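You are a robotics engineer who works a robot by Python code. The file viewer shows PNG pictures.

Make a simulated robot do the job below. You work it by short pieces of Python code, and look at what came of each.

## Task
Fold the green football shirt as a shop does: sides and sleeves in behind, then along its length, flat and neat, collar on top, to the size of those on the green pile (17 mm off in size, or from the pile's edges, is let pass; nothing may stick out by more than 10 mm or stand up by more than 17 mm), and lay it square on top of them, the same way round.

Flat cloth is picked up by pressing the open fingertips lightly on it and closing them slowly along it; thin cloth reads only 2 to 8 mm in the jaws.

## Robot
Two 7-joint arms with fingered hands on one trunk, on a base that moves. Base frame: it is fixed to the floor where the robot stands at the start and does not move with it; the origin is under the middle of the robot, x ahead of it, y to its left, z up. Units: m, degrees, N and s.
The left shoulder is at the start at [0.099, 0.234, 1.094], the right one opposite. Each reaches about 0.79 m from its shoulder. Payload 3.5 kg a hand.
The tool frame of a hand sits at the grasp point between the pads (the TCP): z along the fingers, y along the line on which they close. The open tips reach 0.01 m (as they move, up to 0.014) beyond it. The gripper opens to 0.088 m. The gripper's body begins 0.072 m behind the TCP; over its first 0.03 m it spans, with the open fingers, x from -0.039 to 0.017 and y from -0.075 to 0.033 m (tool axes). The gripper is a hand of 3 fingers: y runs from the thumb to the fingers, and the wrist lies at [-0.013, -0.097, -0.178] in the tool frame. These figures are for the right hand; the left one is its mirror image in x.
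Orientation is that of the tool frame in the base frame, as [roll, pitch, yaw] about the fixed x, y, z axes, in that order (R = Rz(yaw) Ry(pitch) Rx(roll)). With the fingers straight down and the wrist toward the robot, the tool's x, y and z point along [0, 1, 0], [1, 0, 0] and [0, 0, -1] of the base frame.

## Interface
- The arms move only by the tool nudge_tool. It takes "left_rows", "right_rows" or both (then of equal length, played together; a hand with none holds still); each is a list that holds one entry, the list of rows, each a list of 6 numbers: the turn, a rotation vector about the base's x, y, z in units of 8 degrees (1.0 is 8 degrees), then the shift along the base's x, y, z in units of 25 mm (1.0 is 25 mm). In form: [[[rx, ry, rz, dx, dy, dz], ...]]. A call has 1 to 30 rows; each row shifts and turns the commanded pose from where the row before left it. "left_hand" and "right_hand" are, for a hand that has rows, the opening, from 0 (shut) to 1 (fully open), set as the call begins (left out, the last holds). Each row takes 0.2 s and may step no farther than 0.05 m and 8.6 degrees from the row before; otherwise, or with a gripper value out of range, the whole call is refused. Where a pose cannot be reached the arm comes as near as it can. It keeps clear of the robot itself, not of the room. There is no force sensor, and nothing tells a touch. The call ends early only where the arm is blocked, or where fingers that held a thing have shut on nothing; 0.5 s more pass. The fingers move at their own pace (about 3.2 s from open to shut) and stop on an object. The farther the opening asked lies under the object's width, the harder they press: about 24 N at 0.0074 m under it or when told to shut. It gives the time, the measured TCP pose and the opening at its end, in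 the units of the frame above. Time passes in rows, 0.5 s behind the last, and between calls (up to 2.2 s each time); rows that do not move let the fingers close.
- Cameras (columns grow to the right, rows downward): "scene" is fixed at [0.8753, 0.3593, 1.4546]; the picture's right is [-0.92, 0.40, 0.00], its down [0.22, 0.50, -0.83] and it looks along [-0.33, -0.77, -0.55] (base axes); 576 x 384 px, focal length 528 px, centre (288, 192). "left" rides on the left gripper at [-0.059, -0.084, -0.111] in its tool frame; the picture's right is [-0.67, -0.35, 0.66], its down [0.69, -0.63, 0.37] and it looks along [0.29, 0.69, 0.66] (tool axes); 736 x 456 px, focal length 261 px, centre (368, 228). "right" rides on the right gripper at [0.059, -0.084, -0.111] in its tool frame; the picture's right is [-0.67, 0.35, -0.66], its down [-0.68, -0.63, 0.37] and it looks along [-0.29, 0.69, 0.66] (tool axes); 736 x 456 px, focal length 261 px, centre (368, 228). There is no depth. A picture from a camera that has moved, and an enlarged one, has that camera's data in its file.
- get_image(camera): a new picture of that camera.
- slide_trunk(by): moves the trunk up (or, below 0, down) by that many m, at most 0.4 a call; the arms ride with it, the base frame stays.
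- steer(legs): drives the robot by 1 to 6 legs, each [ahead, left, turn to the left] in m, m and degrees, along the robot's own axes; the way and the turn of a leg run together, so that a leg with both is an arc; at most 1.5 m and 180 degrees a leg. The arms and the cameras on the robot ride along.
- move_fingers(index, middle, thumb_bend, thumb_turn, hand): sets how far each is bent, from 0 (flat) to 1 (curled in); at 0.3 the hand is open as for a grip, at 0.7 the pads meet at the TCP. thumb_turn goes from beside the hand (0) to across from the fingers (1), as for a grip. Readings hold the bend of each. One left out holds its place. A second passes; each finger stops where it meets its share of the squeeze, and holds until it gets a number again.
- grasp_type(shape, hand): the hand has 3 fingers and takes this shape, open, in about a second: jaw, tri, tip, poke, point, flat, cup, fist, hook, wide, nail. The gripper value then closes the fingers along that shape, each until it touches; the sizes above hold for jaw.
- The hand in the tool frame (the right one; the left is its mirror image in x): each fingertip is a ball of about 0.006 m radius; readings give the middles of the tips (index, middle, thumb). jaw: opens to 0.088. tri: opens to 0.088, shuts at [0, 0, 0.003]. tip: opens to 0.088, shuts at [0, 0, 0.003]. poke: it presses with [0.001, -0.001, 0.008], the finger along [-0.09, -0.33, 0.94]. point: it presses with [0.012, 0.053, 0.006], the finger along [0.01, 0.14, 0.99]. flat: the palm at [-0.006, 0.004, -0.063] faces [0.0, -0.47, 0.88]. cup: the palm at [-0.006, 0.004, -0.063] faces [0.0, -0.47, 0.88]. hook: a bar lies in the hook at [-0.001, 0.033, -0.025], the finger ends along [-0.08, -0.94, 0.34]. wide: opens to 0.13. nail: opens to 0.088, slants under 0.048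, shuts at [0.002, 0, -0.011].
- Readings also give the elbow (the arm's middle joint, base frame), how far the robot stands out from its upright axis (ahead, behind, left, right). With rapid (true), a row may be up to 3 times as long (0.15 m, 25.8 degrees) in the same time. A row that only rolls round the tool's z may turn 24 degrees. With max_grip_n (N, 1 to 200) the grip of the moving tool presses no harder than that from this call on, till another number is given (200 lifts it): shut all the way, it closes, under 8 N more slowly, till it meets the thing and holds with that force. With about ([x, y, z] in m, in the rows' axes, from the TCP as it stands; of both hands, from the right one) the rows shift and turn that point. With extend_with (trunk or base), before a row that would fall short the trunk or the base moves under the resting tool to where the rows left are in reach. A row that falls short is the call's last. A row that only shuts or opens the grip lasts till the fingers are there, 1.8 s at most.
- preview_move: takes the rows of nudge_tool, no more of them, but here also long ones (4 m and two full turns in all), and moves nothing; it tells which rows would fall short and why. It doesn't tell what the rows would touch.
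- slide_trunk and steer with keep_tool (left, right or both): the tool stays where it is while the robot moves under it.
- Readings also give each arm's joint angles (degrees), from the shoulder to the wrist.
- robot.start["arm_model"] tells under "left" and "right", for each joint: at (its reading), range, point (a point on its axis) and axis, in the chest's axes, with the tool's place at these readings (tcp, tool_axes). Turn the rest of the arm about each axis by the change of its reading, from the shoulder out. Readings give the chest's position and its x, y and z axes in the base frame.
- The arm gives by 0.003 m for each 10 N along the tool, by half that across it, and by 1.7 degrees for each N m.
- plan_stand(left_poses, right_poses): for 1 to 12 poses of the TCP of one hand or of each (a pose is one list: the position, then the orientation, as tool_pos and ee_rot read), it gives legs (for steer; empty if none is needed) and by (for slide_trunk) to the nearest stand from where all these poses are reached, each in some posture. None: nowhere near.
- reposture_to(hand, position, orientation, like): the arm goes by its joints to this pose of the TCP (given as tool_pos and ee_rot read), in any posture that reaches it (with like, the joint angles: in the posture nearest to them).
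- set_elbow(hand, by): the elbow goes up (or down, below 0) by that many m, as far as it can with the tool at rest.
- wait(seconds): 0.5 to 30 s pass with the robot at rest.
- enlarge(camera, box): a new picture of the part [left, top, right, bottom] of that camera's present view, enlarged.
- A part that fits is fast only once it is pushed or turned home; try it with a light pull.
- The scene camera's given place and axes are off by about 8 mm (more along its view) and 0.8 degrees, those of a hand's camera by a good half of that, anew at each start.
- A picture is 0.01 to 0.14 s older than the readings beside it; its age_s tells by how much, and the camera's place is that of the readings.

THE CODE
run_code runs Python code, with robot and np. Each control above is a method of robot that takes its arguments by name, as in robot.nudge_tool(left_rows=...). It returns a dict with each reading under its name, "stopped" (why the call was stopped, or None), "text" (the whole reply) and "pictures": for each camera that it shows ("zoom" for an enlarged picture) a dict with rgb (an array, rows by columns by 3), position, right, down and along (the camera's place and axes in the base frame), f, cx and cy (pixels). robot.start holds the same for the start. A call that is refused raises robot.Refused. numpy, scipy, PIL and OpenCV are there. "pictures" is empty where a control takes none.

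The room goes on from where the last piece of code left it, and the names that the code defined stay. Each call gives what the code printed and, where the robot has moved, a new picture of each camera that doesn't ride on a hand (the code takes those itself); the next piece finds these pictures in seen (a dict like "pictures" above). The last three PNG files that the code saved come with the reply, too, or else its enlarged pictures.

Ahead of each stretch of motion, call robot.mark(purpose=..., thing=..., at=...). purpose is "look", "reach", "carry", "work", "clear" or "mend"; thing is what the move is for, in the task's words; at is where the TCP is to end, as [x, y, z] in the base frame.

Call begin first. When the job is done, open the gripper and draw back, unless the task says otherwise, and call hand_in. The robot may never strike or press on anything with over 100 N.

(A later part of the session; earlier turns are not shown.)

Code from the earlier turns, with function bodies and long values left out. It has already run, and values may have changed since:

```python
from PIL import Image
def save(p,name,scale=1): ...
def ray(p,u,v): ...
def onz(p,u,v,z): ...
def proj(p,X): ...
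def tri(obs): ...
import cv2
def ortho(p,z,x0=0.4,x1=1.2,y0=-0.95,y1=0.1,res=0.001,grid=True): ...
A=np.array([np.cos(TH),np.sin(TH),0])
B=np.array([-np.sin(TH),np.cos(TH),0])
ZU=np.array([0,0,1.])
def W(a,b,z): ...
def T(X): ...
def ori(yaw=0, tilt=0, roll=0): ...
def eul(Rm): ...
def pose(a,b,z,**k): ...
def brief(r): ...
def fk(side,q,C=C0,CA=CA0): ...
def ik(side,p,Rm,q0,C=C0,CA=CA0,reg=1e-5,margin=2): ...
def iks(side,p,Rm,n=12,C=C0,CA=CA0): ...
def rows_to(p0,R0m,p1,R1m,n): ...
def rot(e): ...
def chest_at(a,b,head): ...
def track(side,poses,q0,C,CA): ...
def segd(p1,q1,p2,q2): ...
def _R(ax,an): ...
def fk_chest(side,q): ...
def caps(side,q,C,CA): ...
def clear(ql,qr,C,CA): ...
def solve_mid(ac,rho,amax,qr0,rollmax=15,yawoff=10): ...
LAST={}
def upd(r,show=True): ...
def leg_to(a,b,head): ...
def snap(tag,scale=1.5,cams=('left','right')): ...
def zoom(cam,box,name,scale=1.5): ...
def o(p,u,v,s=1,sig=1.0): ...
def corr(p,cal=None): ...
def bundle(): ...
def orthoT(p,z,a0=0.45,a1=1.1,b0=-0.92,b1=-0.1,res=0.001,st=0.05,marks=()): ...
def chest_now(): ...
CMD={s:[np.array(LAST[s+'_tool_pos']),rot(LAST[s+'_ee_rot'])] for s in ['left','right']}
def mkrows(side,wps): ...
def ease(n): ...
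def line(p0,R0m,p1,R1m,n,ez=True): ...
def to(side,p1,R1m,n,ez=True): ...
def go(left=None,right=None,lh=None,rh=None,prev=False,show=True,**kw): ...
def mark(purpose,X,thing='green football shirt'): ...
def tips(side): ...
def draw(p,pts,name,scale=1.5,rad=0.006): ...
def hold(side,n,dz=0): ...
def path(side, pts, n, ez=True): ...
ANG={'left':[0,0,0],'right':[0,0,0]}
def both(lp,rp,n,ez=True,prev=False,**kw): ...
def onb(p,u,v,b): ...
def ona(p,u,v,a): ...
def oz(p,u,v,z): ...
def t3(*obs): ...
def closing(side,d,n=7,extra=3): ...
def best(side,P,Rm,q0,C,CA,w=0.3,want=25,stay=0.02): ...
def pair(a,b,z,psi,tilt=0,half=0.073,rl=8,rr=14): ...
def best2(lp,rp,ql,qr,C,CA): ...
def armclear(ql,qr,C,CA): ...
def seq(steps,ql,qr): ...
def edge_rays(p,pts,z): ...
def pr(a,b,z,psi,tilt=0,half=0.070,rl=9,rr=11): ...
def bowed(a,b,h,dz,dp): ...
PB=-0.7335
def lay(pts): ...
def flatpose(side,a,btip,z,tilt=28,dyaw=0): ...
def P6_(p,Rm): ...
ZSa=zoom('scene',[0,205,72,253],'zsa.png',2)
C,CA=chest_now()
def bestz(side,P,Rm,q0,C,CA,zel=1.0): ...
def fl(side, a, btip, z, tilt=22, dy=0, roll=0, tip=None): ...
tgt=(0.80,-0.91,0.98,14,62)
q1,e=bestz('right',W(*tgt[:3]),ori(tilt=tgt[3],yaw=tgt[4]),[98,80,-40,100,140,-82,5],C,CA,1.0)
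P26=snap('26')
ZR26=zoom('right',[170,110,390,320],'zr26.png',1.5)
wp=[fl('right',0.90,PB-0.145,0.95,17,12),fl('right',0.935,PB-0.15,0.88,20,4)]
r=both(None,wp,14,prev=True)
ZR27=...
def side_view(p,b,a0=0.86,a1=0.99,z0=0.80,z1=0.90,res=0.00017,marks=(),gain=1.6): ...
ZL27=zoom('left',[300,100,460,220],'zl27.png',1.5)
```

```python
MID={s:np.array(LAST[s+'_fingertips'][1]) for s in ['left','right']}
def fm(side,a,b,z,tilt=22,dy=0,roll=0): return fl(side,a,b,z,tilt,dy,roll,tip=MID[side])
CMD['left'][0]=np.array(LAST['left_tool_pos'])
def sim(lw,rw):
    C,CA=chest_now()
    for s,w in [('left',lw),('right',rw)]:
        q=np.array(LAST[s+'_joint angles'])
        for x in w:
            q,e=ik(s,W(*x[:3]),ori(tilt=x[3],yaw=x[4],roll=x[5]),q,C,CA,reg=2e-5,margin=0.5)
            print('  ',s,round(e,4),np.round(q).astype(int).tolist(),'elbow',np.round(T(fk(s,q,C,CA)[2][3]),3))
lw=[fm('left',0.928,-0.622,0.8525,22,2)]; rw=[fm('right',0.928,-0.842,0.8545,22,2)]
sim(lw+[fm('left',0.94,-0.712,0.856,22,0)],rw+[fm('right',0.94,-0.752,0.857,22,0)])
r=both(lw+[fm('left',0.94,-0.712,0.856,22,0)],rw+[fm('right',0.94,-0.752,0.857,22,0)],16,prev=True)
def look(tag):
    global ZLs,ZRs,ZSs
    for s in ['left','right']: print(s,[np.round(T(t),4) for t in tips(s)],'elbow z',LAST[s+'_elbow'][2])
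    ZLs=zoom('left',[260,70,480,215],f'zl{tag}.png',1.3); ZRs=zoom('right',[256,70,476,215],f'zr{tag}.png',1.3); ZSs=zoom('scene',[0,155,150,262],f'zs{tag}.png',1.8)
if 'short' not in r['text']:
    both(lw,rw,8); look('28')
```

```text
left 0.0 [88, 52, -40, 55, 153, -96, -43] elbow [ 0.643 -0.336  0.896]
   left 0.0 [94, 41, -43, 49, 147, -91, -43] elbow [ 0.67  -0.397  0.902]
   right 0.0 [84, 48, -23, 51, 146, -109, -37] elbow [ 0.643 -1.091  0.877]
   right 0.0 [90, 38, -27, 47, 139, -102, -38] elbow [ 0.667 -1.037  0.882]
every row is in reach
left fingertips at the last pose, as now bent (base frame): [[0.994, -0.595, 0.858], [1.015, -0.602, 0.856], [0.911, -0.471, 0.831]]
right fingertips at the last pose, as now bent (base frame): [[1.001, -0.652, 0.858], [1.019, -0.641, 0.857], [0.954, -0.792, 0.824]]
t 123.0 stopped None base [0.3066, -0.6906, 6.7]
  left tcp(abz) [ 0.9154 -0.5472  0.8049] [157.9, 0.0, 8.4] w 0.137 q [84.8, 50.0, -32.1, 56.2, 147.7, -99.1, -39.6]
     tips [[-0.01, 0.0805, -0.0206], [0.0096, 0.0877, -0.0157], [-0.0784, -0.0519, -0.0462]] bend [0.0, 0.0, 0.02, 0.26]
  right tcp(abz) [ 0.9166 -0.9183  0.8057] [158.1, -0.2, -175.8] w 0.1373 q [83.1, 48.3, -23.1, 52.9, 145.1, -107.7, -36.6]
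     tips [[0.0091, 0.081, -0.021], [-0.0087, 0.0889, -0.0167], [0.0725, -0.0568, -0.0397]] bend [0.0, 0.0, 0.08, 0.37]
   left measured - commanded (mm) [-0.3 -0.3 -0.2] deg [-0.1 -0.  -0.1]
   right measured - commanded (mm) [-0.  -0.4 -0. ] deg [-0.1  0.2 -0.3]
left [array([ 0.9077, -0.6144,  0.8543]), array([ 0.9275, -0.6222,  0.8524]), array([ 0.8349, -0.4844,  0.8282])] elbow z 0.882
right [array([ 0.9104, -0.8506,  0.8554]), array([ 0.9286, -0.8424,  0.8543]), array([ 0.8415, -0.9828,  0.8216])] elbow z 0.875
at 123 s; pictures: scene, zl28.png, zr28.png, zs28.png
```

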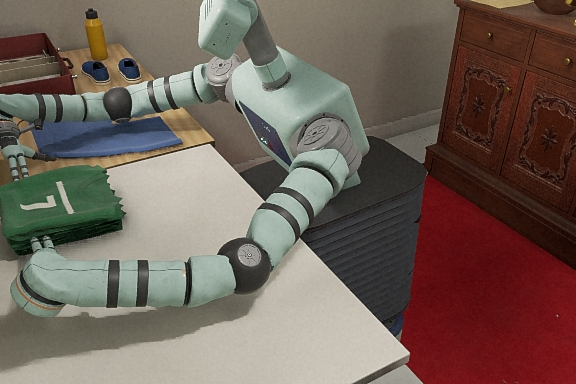

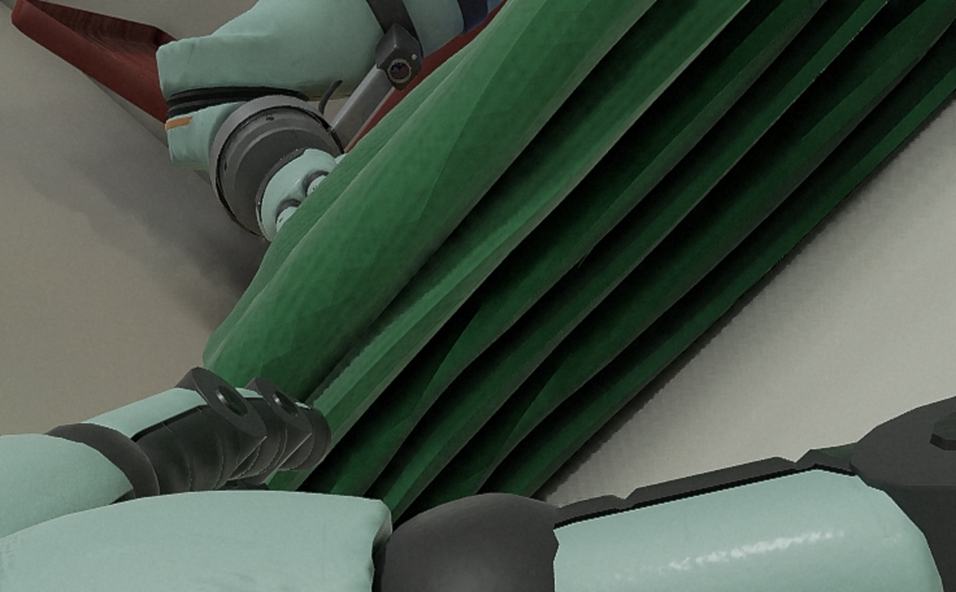

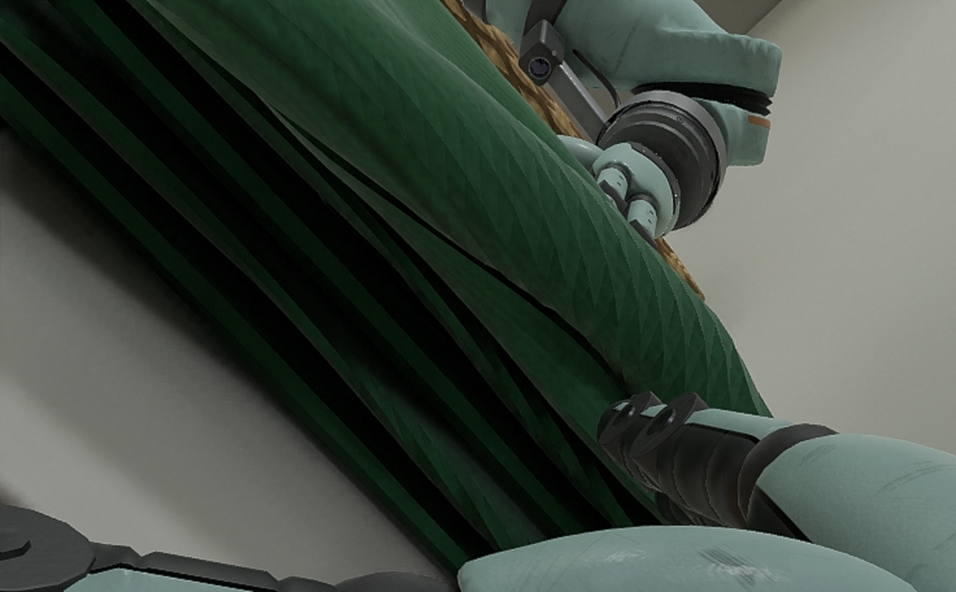

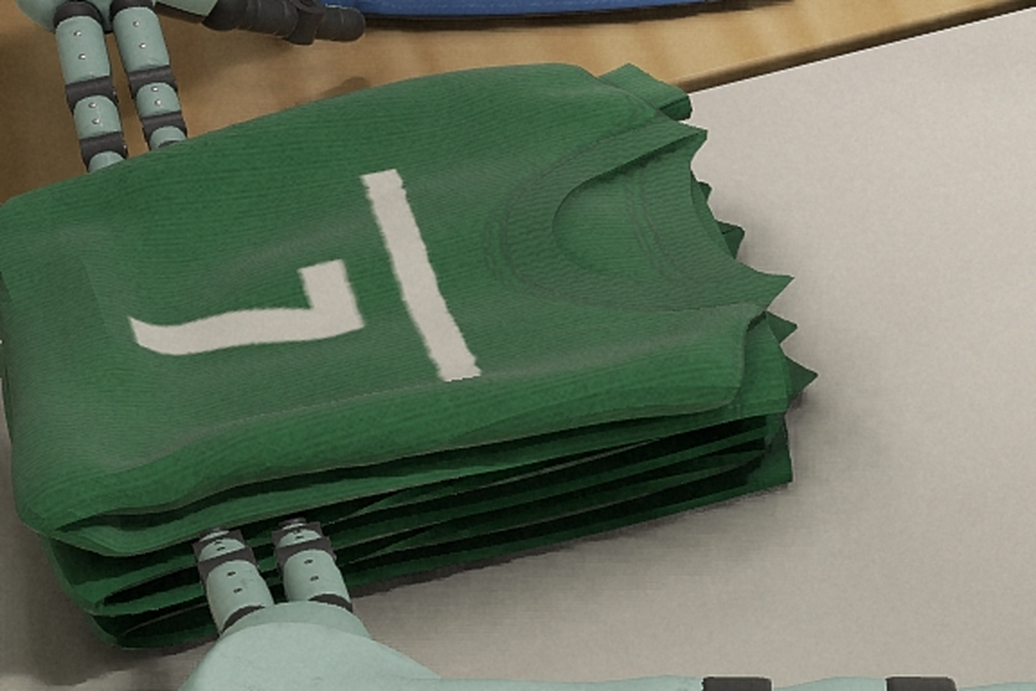

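```python
for s in ['left','right']: r=upd(robot.set_elbow(hand=s,by=0.022),False); print(s,r['stopped'],LAST[s+'_elbow'],LAST[s+'_joint angles'],T(LAST[s+'_tool_pos']))
def sides(bl_=-0.640,br_=-0.822):
    a=zoom('left',[290,110,420,200],'tmp.png'); b=zoom('right',[316,110,446,200],'tmp.png')
    Image.fromarray(np.hstack([side_view(a,bl_,marks=tips('left')[:2]),side_view(b,br_,marks=tips('right')[:2])])).save('sv.png')
sides()
```

```text
left None [0.673, -0.257, 0.9] [88.1, 53.8, -43.1, 56.4, 154.7, -93.5, -44.6] [ 0.9158 -0.5471  0.8049]
right None [0.76, -1.028, 0.896] [87.0, 53.4, -37.8, 52.4, 154.6, -100.7, -43.2] [ 0.917  -0.9182  0.8051]
at 125 s; pictures: scene, tmp.png, sv.png
```

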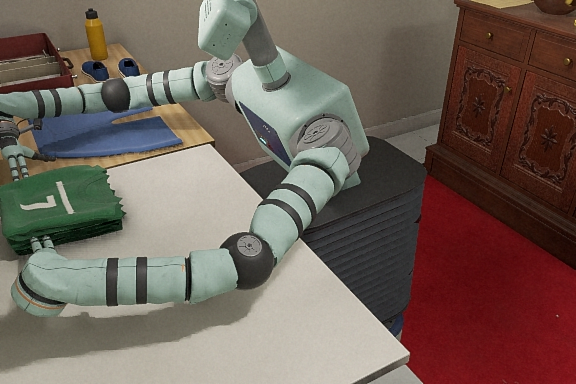

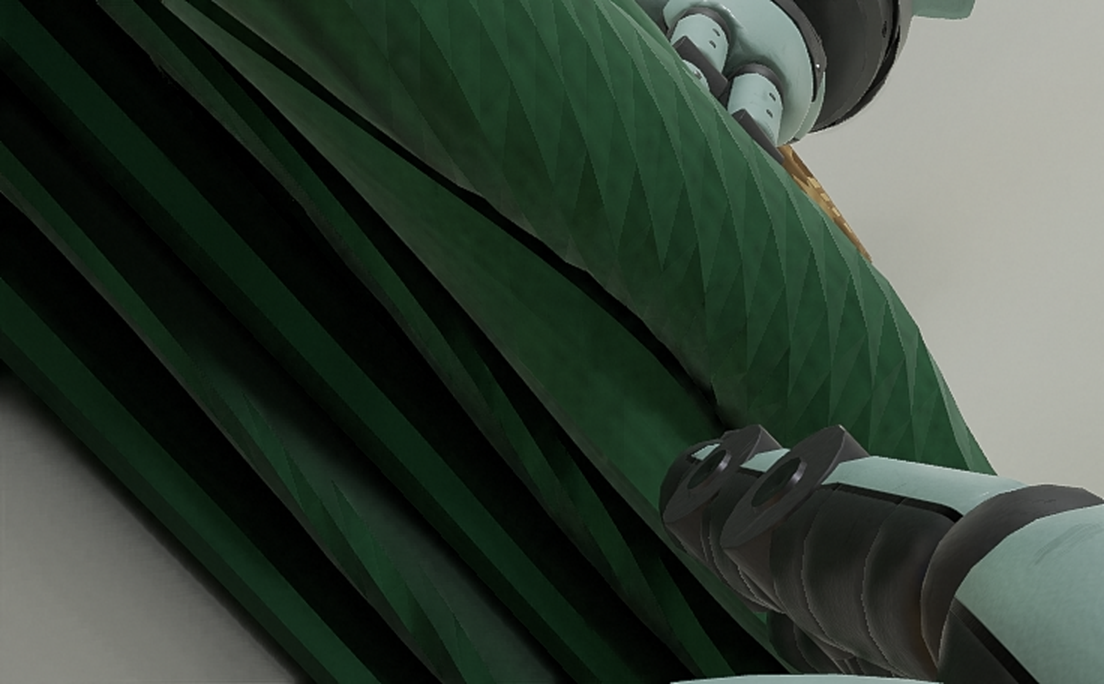

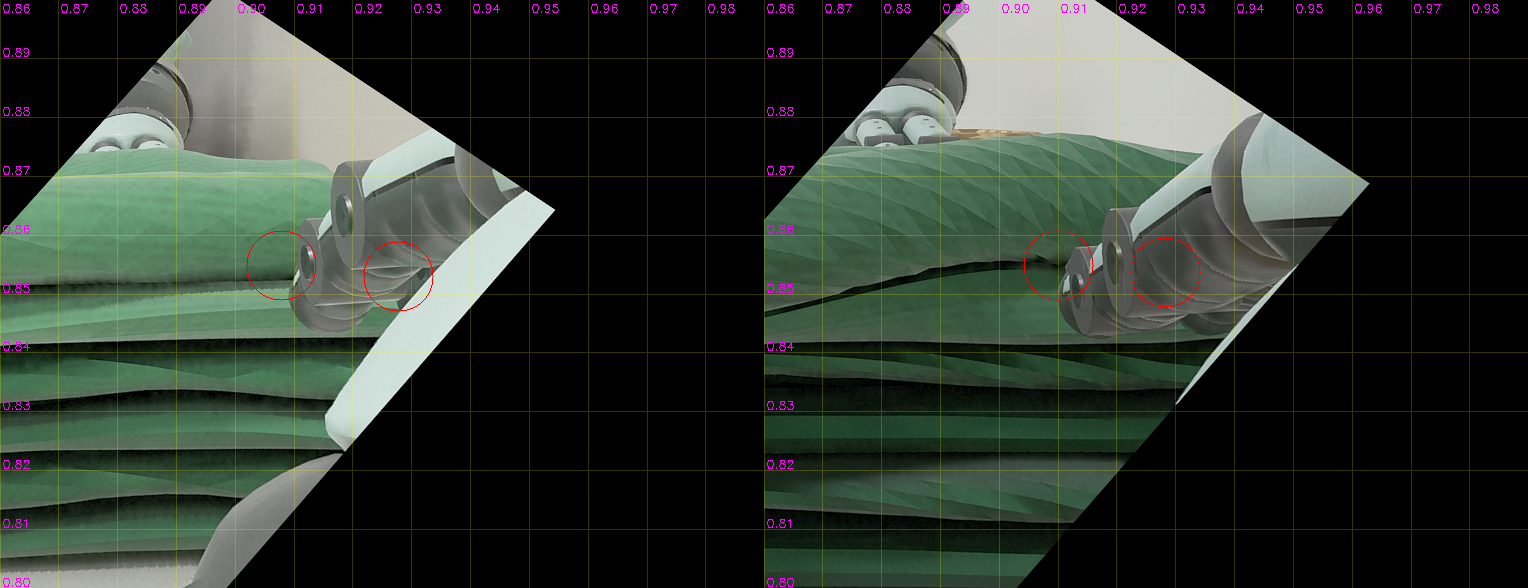

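```python
mark('mend',W(*fm('right',0.94,-0.752,0.857)[:3]))
lw=[fm('left',0.928,-0.636,0.8508,22,2),fm('left',0.930,-0.646,0.8522,22,2),fm('left',0.932,-0.657,0.8545,22,2)]
rw=[fm('right',0.928,-0.827,0.8532,22,2),fm('right',0.930,-0.817,0.8545,22,2),fm('right',0.932,-0.806,0.8565,22,2)]
both(lw,rw,10); look('29')
```

```text
t 127.2 stopped None base [0.3066, -0.6906, 6.7]
  left tcp(abz) [ 0.9195 -0.5823  0.8067] [157.8, 0.0, 8.5] w 0.1373 q [87.3, 47.9, -36.3, 56.8, 146.3, -93.8, -39.9]
     tips [[-0.01, 0.0805, -0.0206], [0.0089, 0.0892, -0.016], [-0.0787, -0.0522, -0.0462]] bend [0.0, 0.0, 0.02, 0.26]
  right tcp(abz) [ 0.9205 -0.8823  0.8076] [158.1, -0.2, -175.2] w 0.1373 q [86.2, 47.7, -30.9, 53.9, 146.1, -100.6, -38.6]
     tips [[0.0091, 0.081, -0.021], [-0.0088, 0.0899, -0.0167], [0.0725, -0.0568, -0.0397]] bend [0.0, 0.0, 0.08, 0.37]
   left measured - commanded (mm) [-0.3 -0.4 -0.4] deg [-0.2 -0.  -0. ]
   right measured - commanded (mm) [-0.1 -0.5 -0.1] deg [-0.1  0.2  0.3]
left [array([ 0.9118, -0.6494,  0.8562]), array([ 0.9311, -0.6585,  0.8552]), array([ 0.8385, -0.5193,  0.8298])] elbow z 0.886
right [array([ 0.9136, -0.8147,  0.8573]), array([ 0.9318, -0.8054,  0.8566]), array([ 0.8461, -0.9476,  0.8235])] elbow z 0.883
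at 127 s; pictures: scene, zl29.png, zr29.png, zs29.png
```

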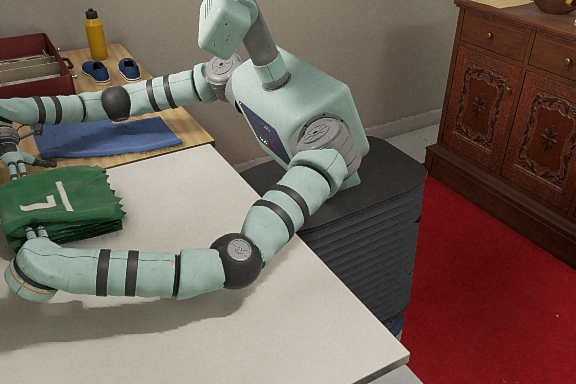

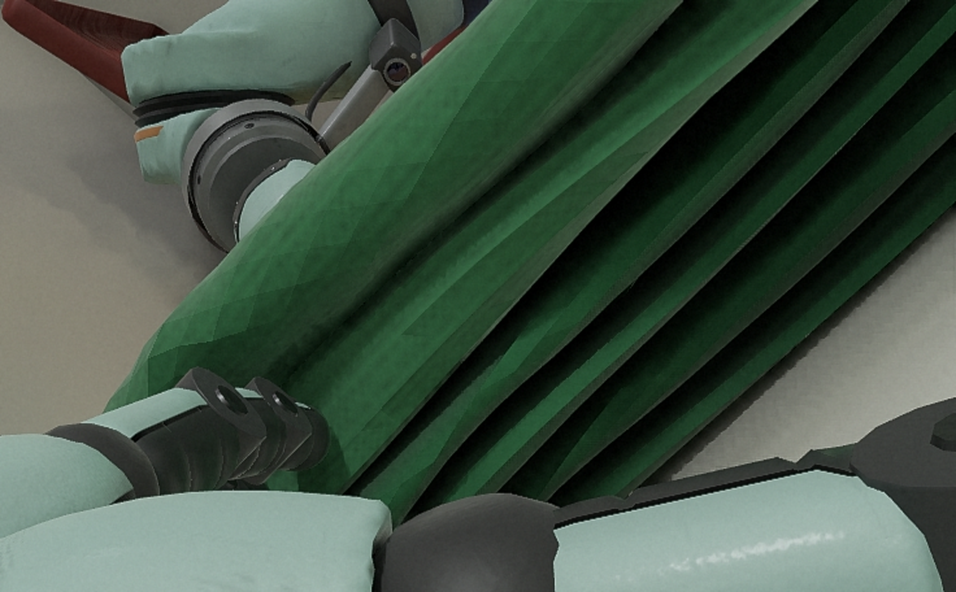

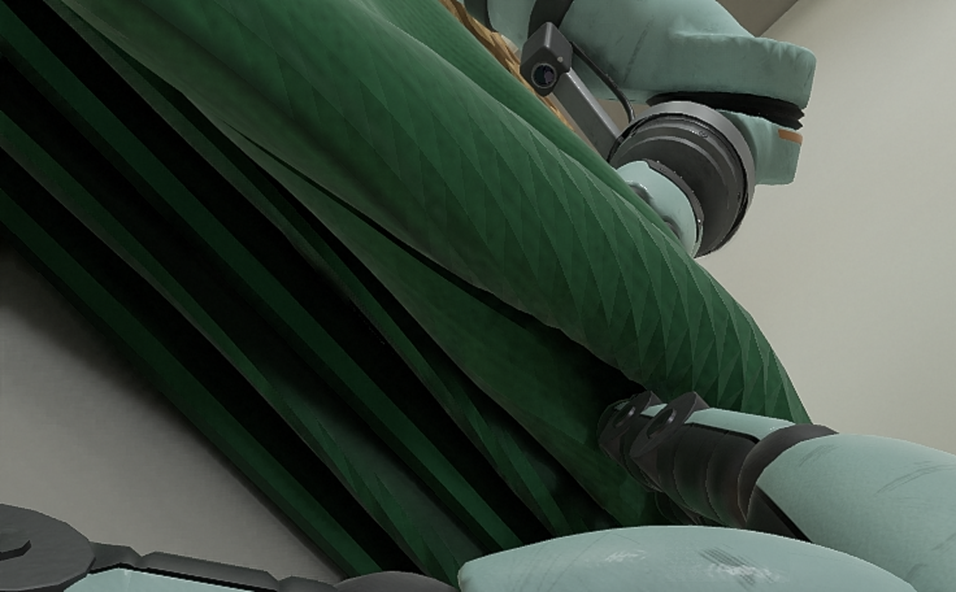

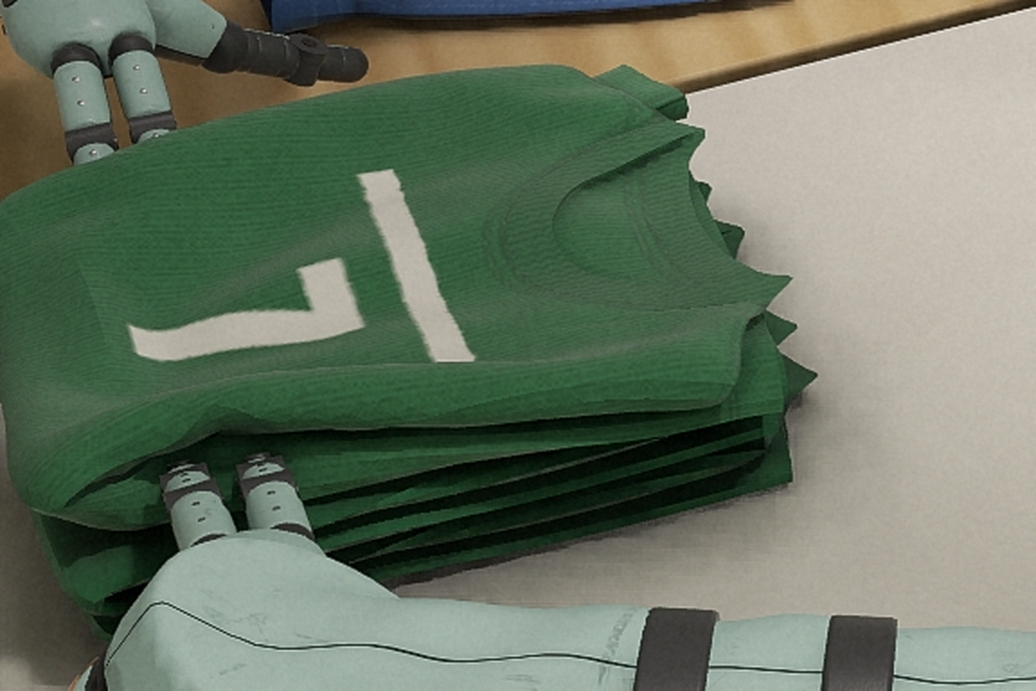

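```python
sides(-0.657,-0.812)
ZSa=zoom('scene',[0,195,72,243],'zsa.png',1.8)
```

```text
at 127 s; pictures: tmp.png, sv.png, zsa.png
```

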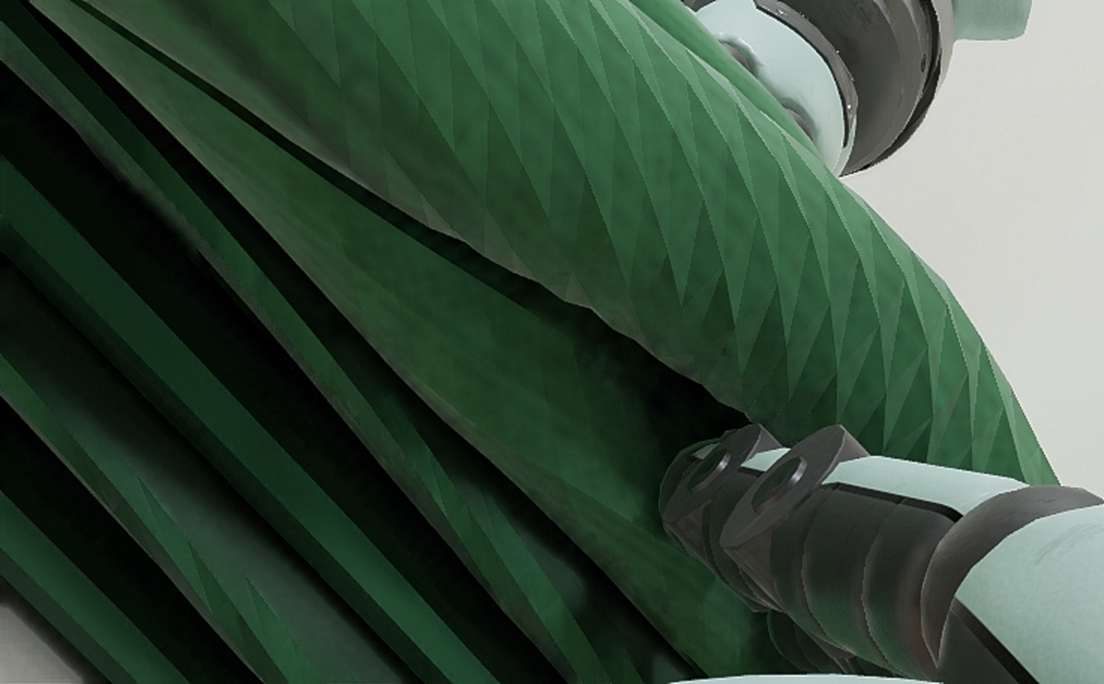

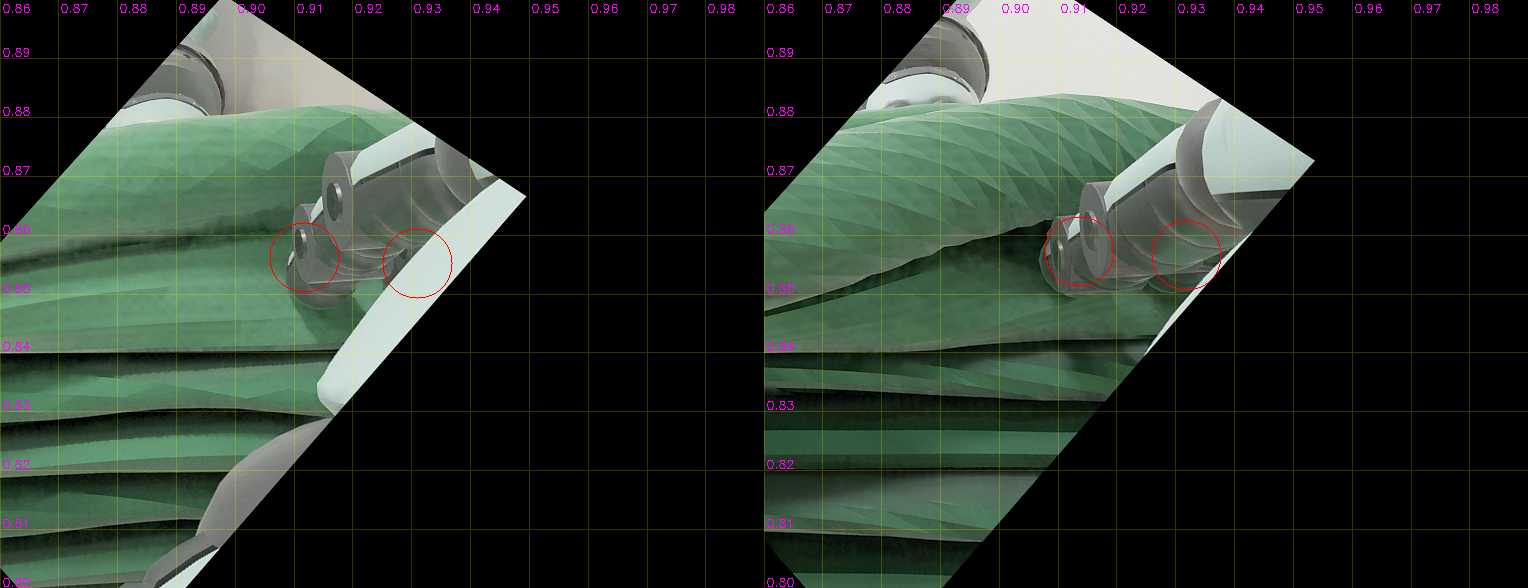

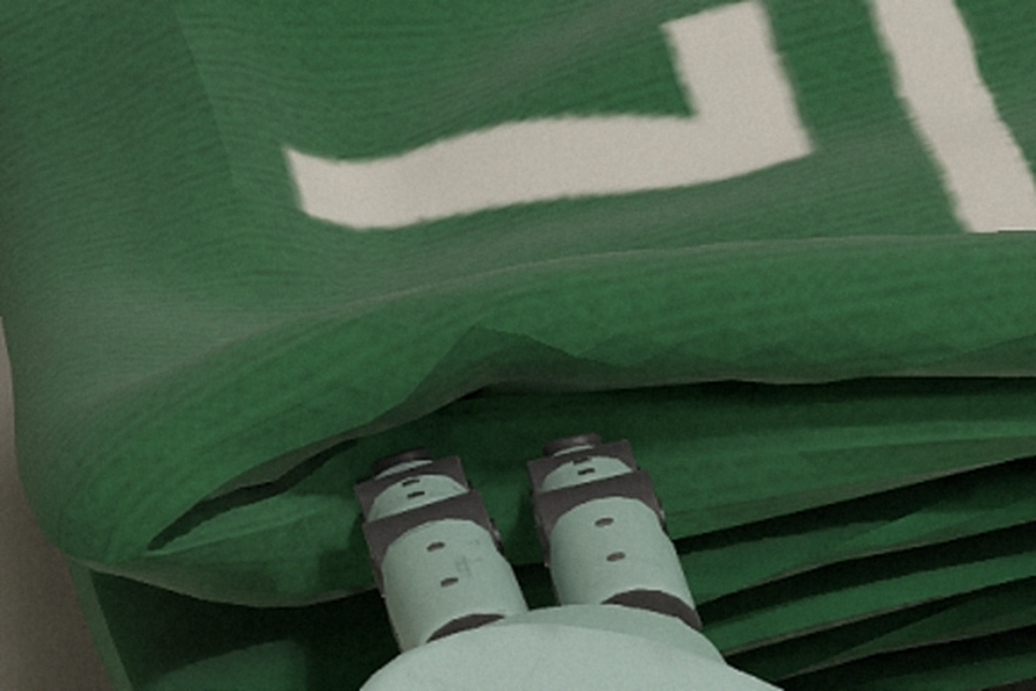

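```python
rw=[fm('right',0.933,-0.795,0.862,22,1),fm('right',0.936,-0.775,0.866,23,0),fm('right',0.939,-0.755,0.869,24,0)]
both(None,rw,12); look('30')
```

```text
t 130.1 stopped None base [0.3066, -0.6906, 6.7]
  left tcp(abz) [ 0.92   -0.5817  0.8069] [157.8, 0.0, 8.5] w 0.1373 q [87.4, 47.9, -36.2, 56.7, 146.4, -93.9, -39.9]
     tips [[-0.01, 0.0805, -0.0206], [0.0089, 0.0892, -0.016], [-0.0787, -0.0522, -0.0462]] bend [0.0, 0.0, 0.02, 0.26]
  right tcp(abz) [ 0.931  -0.8301  0.8174] [156.0, -0.1, -173.6] w 0.1373 q [90.6, 41.1, -31.4, 48.9, 144.1, -99.2, -39.3]
     tips [[0.0091, 0.081, -0.021], [-0.0093, 0.0888, -0.0165], [0.0725, -0.0568, -0.0397]] bend [0.0, 0.0, 0.08, 0.37]
   right measured - commanded (mm) [ 0.7 -0.7 -0.2] deg [-0.   0.1 -0.1]
left [array([ 0.9123, -0.6487,  0.8564]), array([ 0.9315, -0.6579,  0.8554]), array([ 0.839 , -0.5187,  0.83  ])] elbow z 0.887
right [array([ 0.9221, -0.7647,  0.8695]), array([ 0.9405, -0.7557,  0.8686]), array([ 0.8584, -0.898 ,  0.8307])] elbow z 0.889
at 131 s; pictures: scene, zl30.png, zr30.png, zs30.png
```

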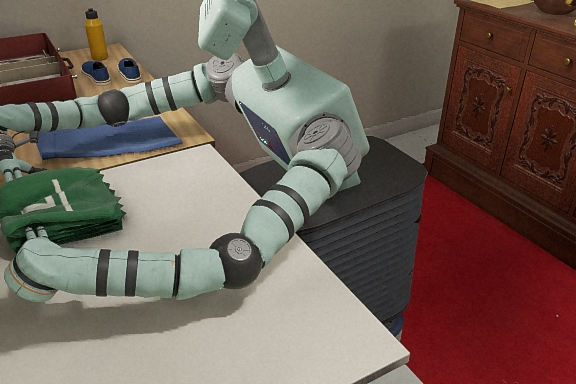

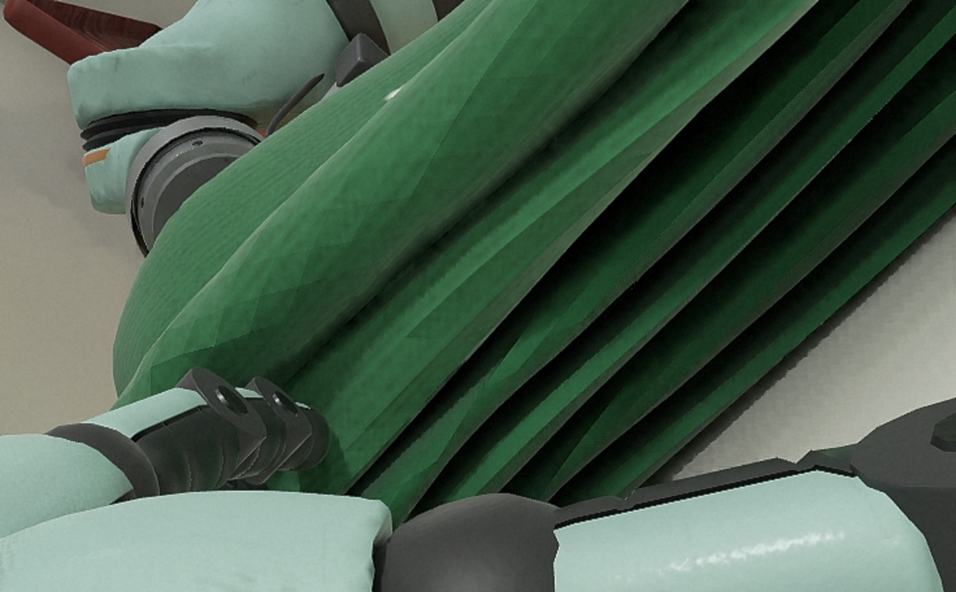

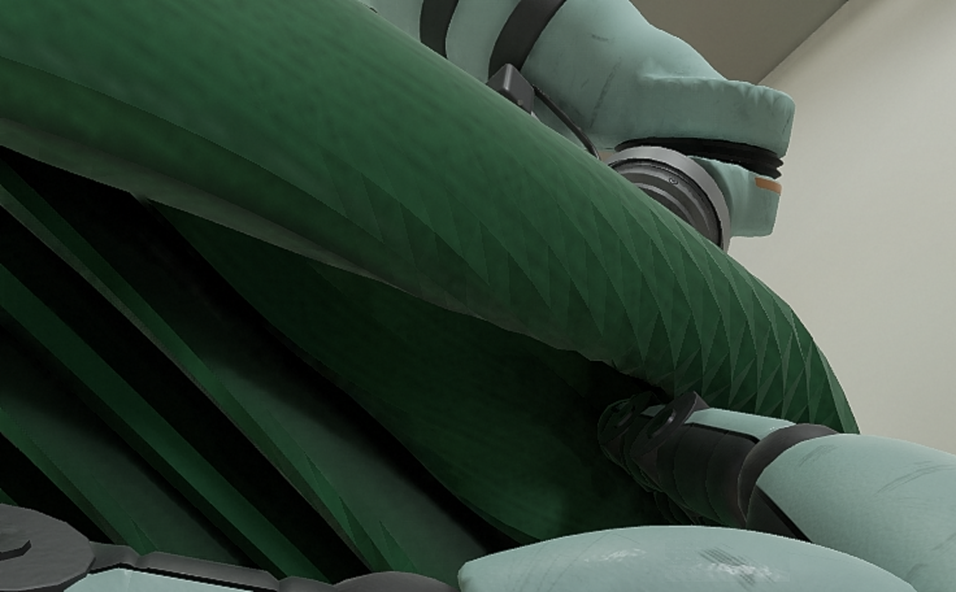

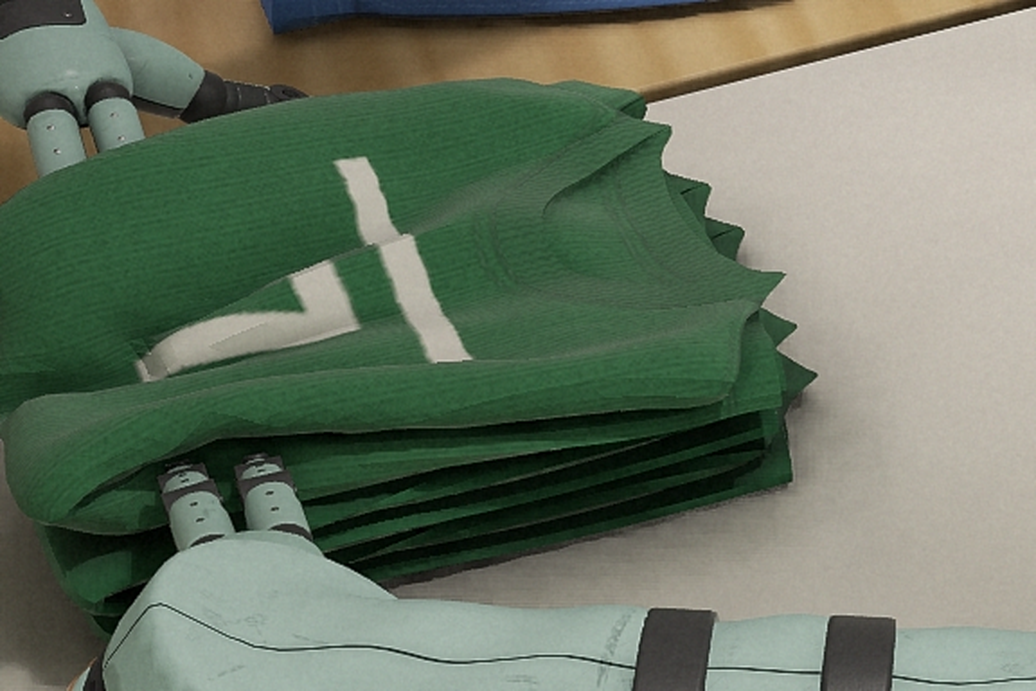

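```python
def gam(p,name,g=2.2,scale=1.5):
    im=(255*(p['rgb']/255.)**(1/g)).astype(np.uint8); Image.fromarray(im).resize((int(im.shape[1]*scale),int(im.shape[0]*scale)),Image.LANCZOS).save(name)
a=zoom('right',[320,125,443,201],'in1.png'); gam(a,'in1.png')
b=robot.get_image(camera='right')['pictures']['right']; b['cam']='right'; gam(b,'in2.png',1.5)
c=zoom('scene',[0,150,96,214],'in3.png',1.8)
```

```text
at 135 s; pictures: in1.png, in2.png, in3.png
```

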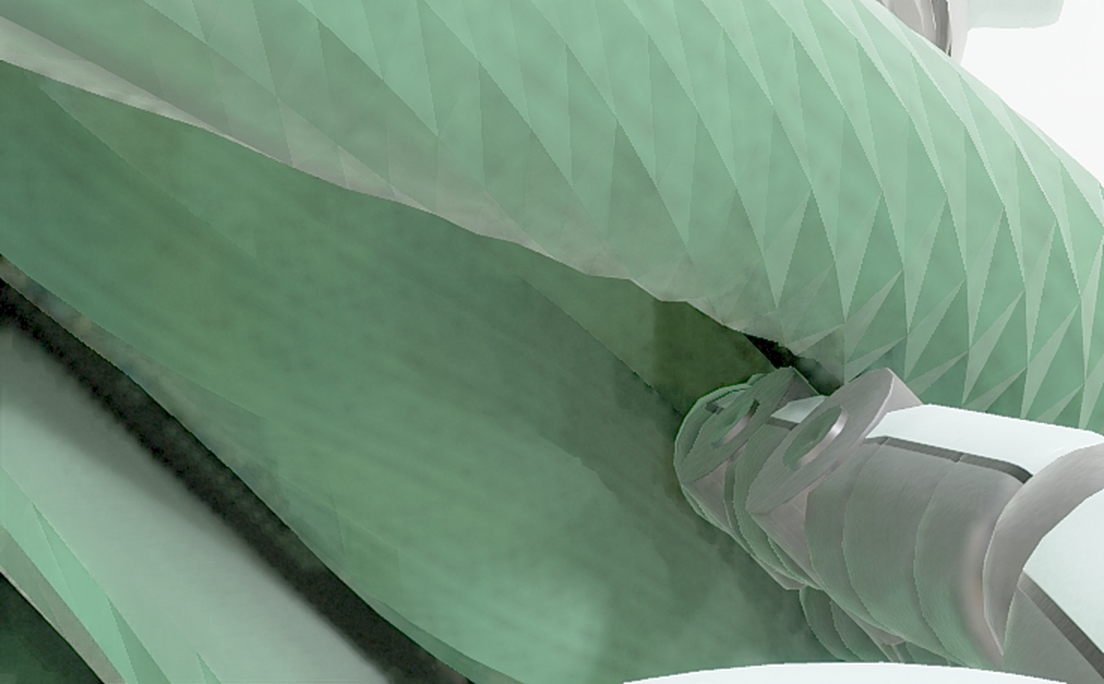

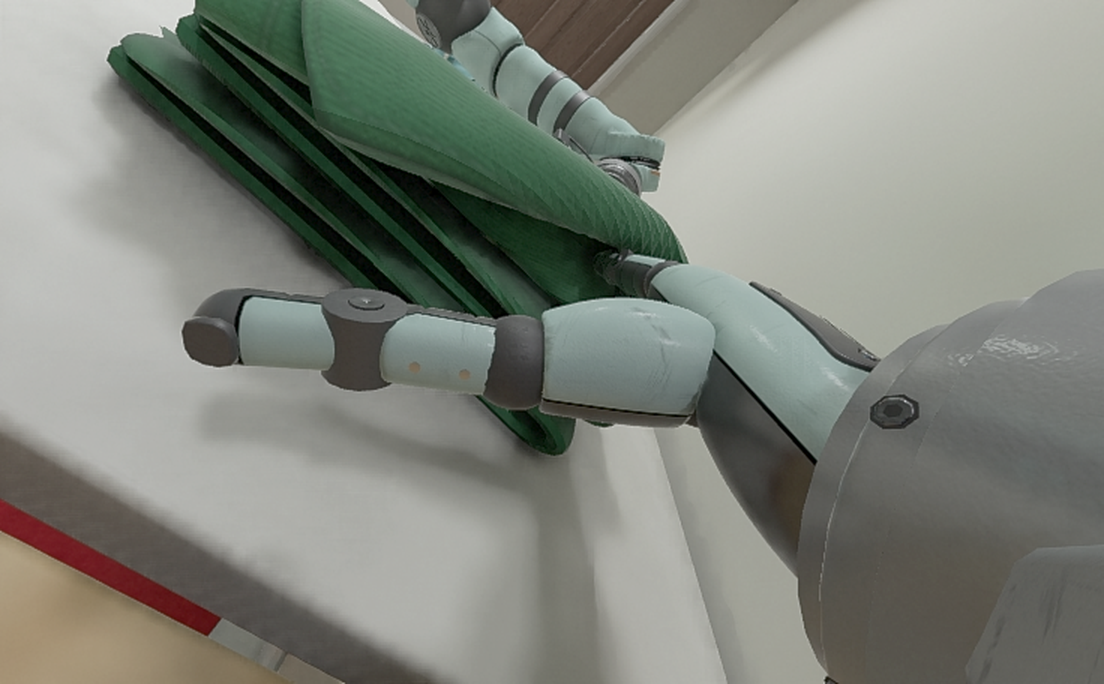

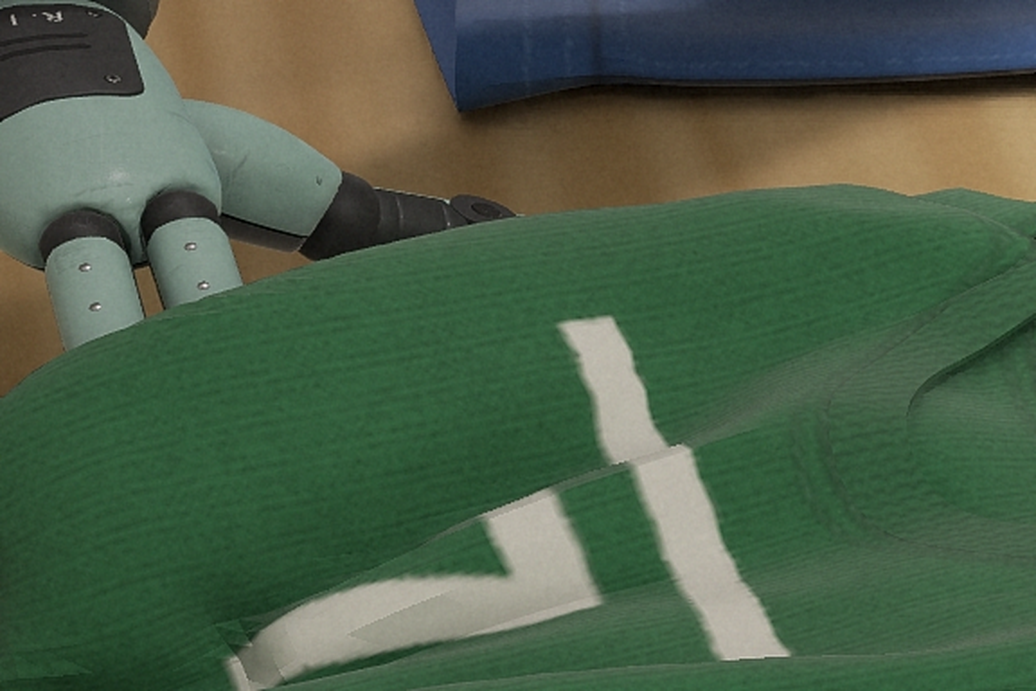

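```python
rw=[fm('right',0.915,-0.759,0.868,24,0),fm('right',0.888,-0.762,0.867,24,0)]
r=both(None,rw,10,prev=True)
if 'short' not in r['text']:
    both(None,rw,10); look('31')
    a=zoom('right',[256,70,476,215],'zr31.png'); gam(a,'zr31.png',1.8,1.3)
```

```text
every row is in reach
right fingertips at the last pose, as now bent (base frame): [[0.951, -0.668, 0.868], [0.969, -0.657, 0.868], [0.904, -0.807, 0.83]]
t 137.0 stopped None base [0.3066, -0.6906, 6.7]
  left tcp(abz) [ 0.9198 -0.5812  0.8068] [157.8, 0.1, 8.5] w 0.1373 q [87.4, 47.9, -36.2, 56.5, 146.4, -94.0, -40.0]
     tips [[-0.01, 0.0805, -0.0206], [0.0089, 0.0892, -0.016], [-0.0789, -0.0525, -0.0464]] bend [0.0, 0.0, 0.02, 0.26]
  right tcp(abz) [ 0.8796 -0.8369  0.8157] [156.1, -0.1, -173.7] w 0.1376 q [80.1, 49.1, -29.0, 71.9, 142.3, -91.8, -32.7]
     tips [[0.0091, 0.081, -0.021], [-0.0093, 0.0888, -0.0165], [0.0725, -0.0568, -0.0397]] bend [0.0, 0.0, 0.08, 0.37]
   right measured - commanded (mm) [ 0.3 -0.4  0.1] deg [-0.1  0.1 -0.2]
left [array([ 0.9122, -0.6482,  0.8563]), array([ 0.9315, -0.6573,  0.8553]), array([ 0.8387, -0.5178,  0.8301])] elbow z 0.887
right [array([ 0.8708, -0.7713,  0.8677]), array([ 0.8893, -0.7624,  0.8667]), array([ 0.8069, -0.9046,  0.8291])] elbow z 0.861
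at 137 s; pictures: scene, zl31.png, zs31.png, zr31.png
```

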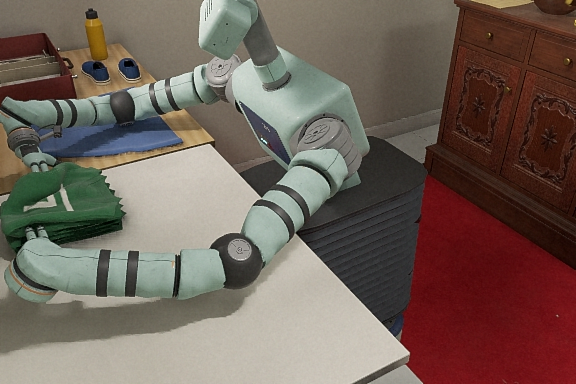

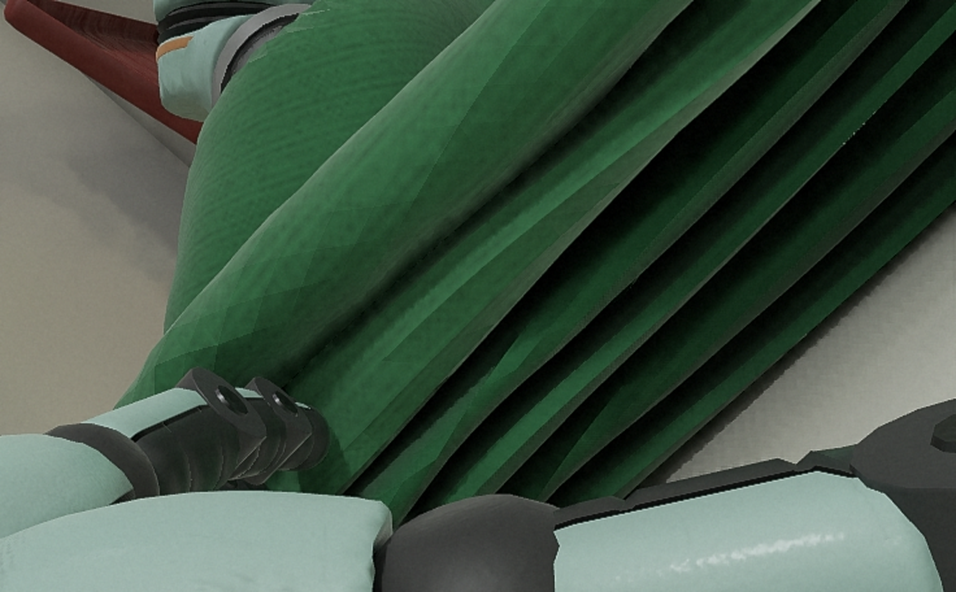

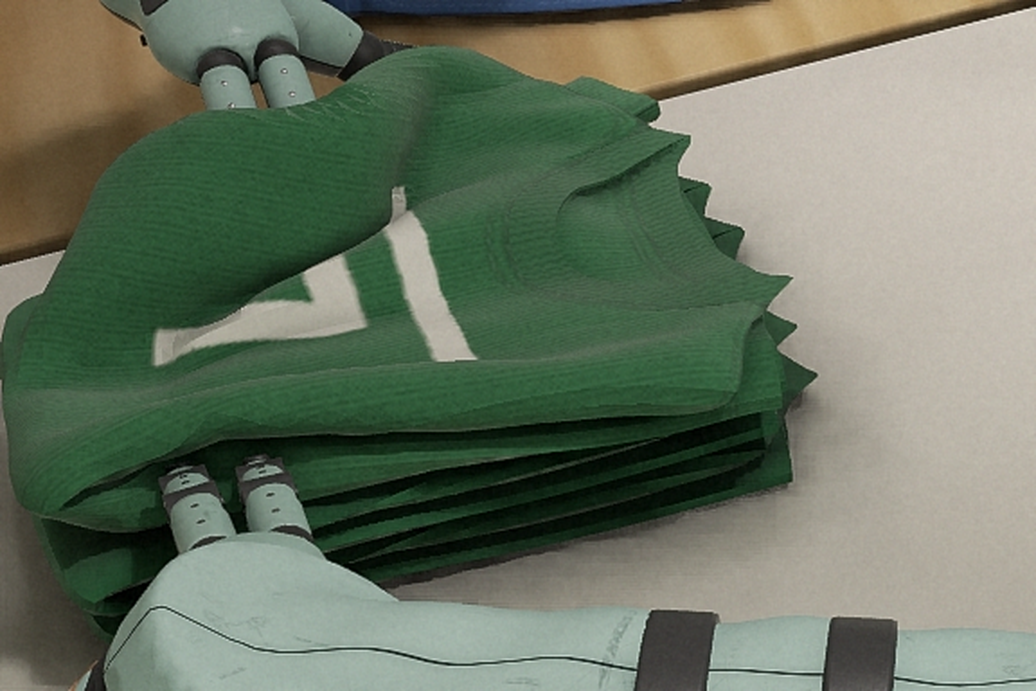

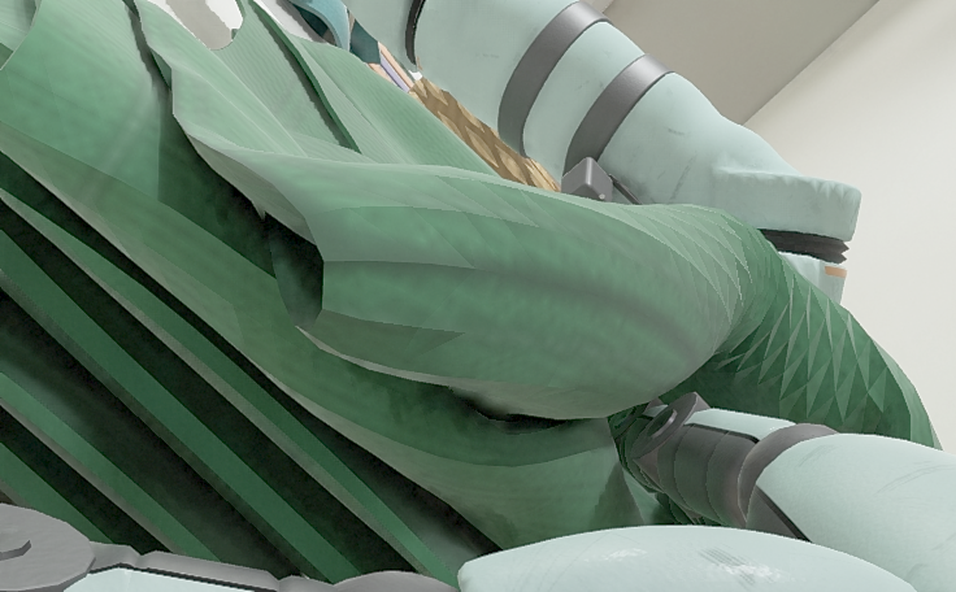

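```python
S=snap('now',1.5,cams=('left','right'))
ZS=zoom('scene',[0,120,220,280],'zs_now.png',1.8)
print(LAST['left_joint angles'],LAST['right_joint angles'],LAST['left_elbow'],LAST['right_elbow'])
```

```text
[87.4, 47.9, -36.2, 56.5, 146.4, -94.0, -40.0] [80.1, 49.1, -29.0, 71.9, 142.3, -91.8, -32.7] [0.685, -0.279, 0.887] [0.752, -1.022, 0.861]
at 137 s; pictures: left_now.png, right_now.png, zs_now.png
```

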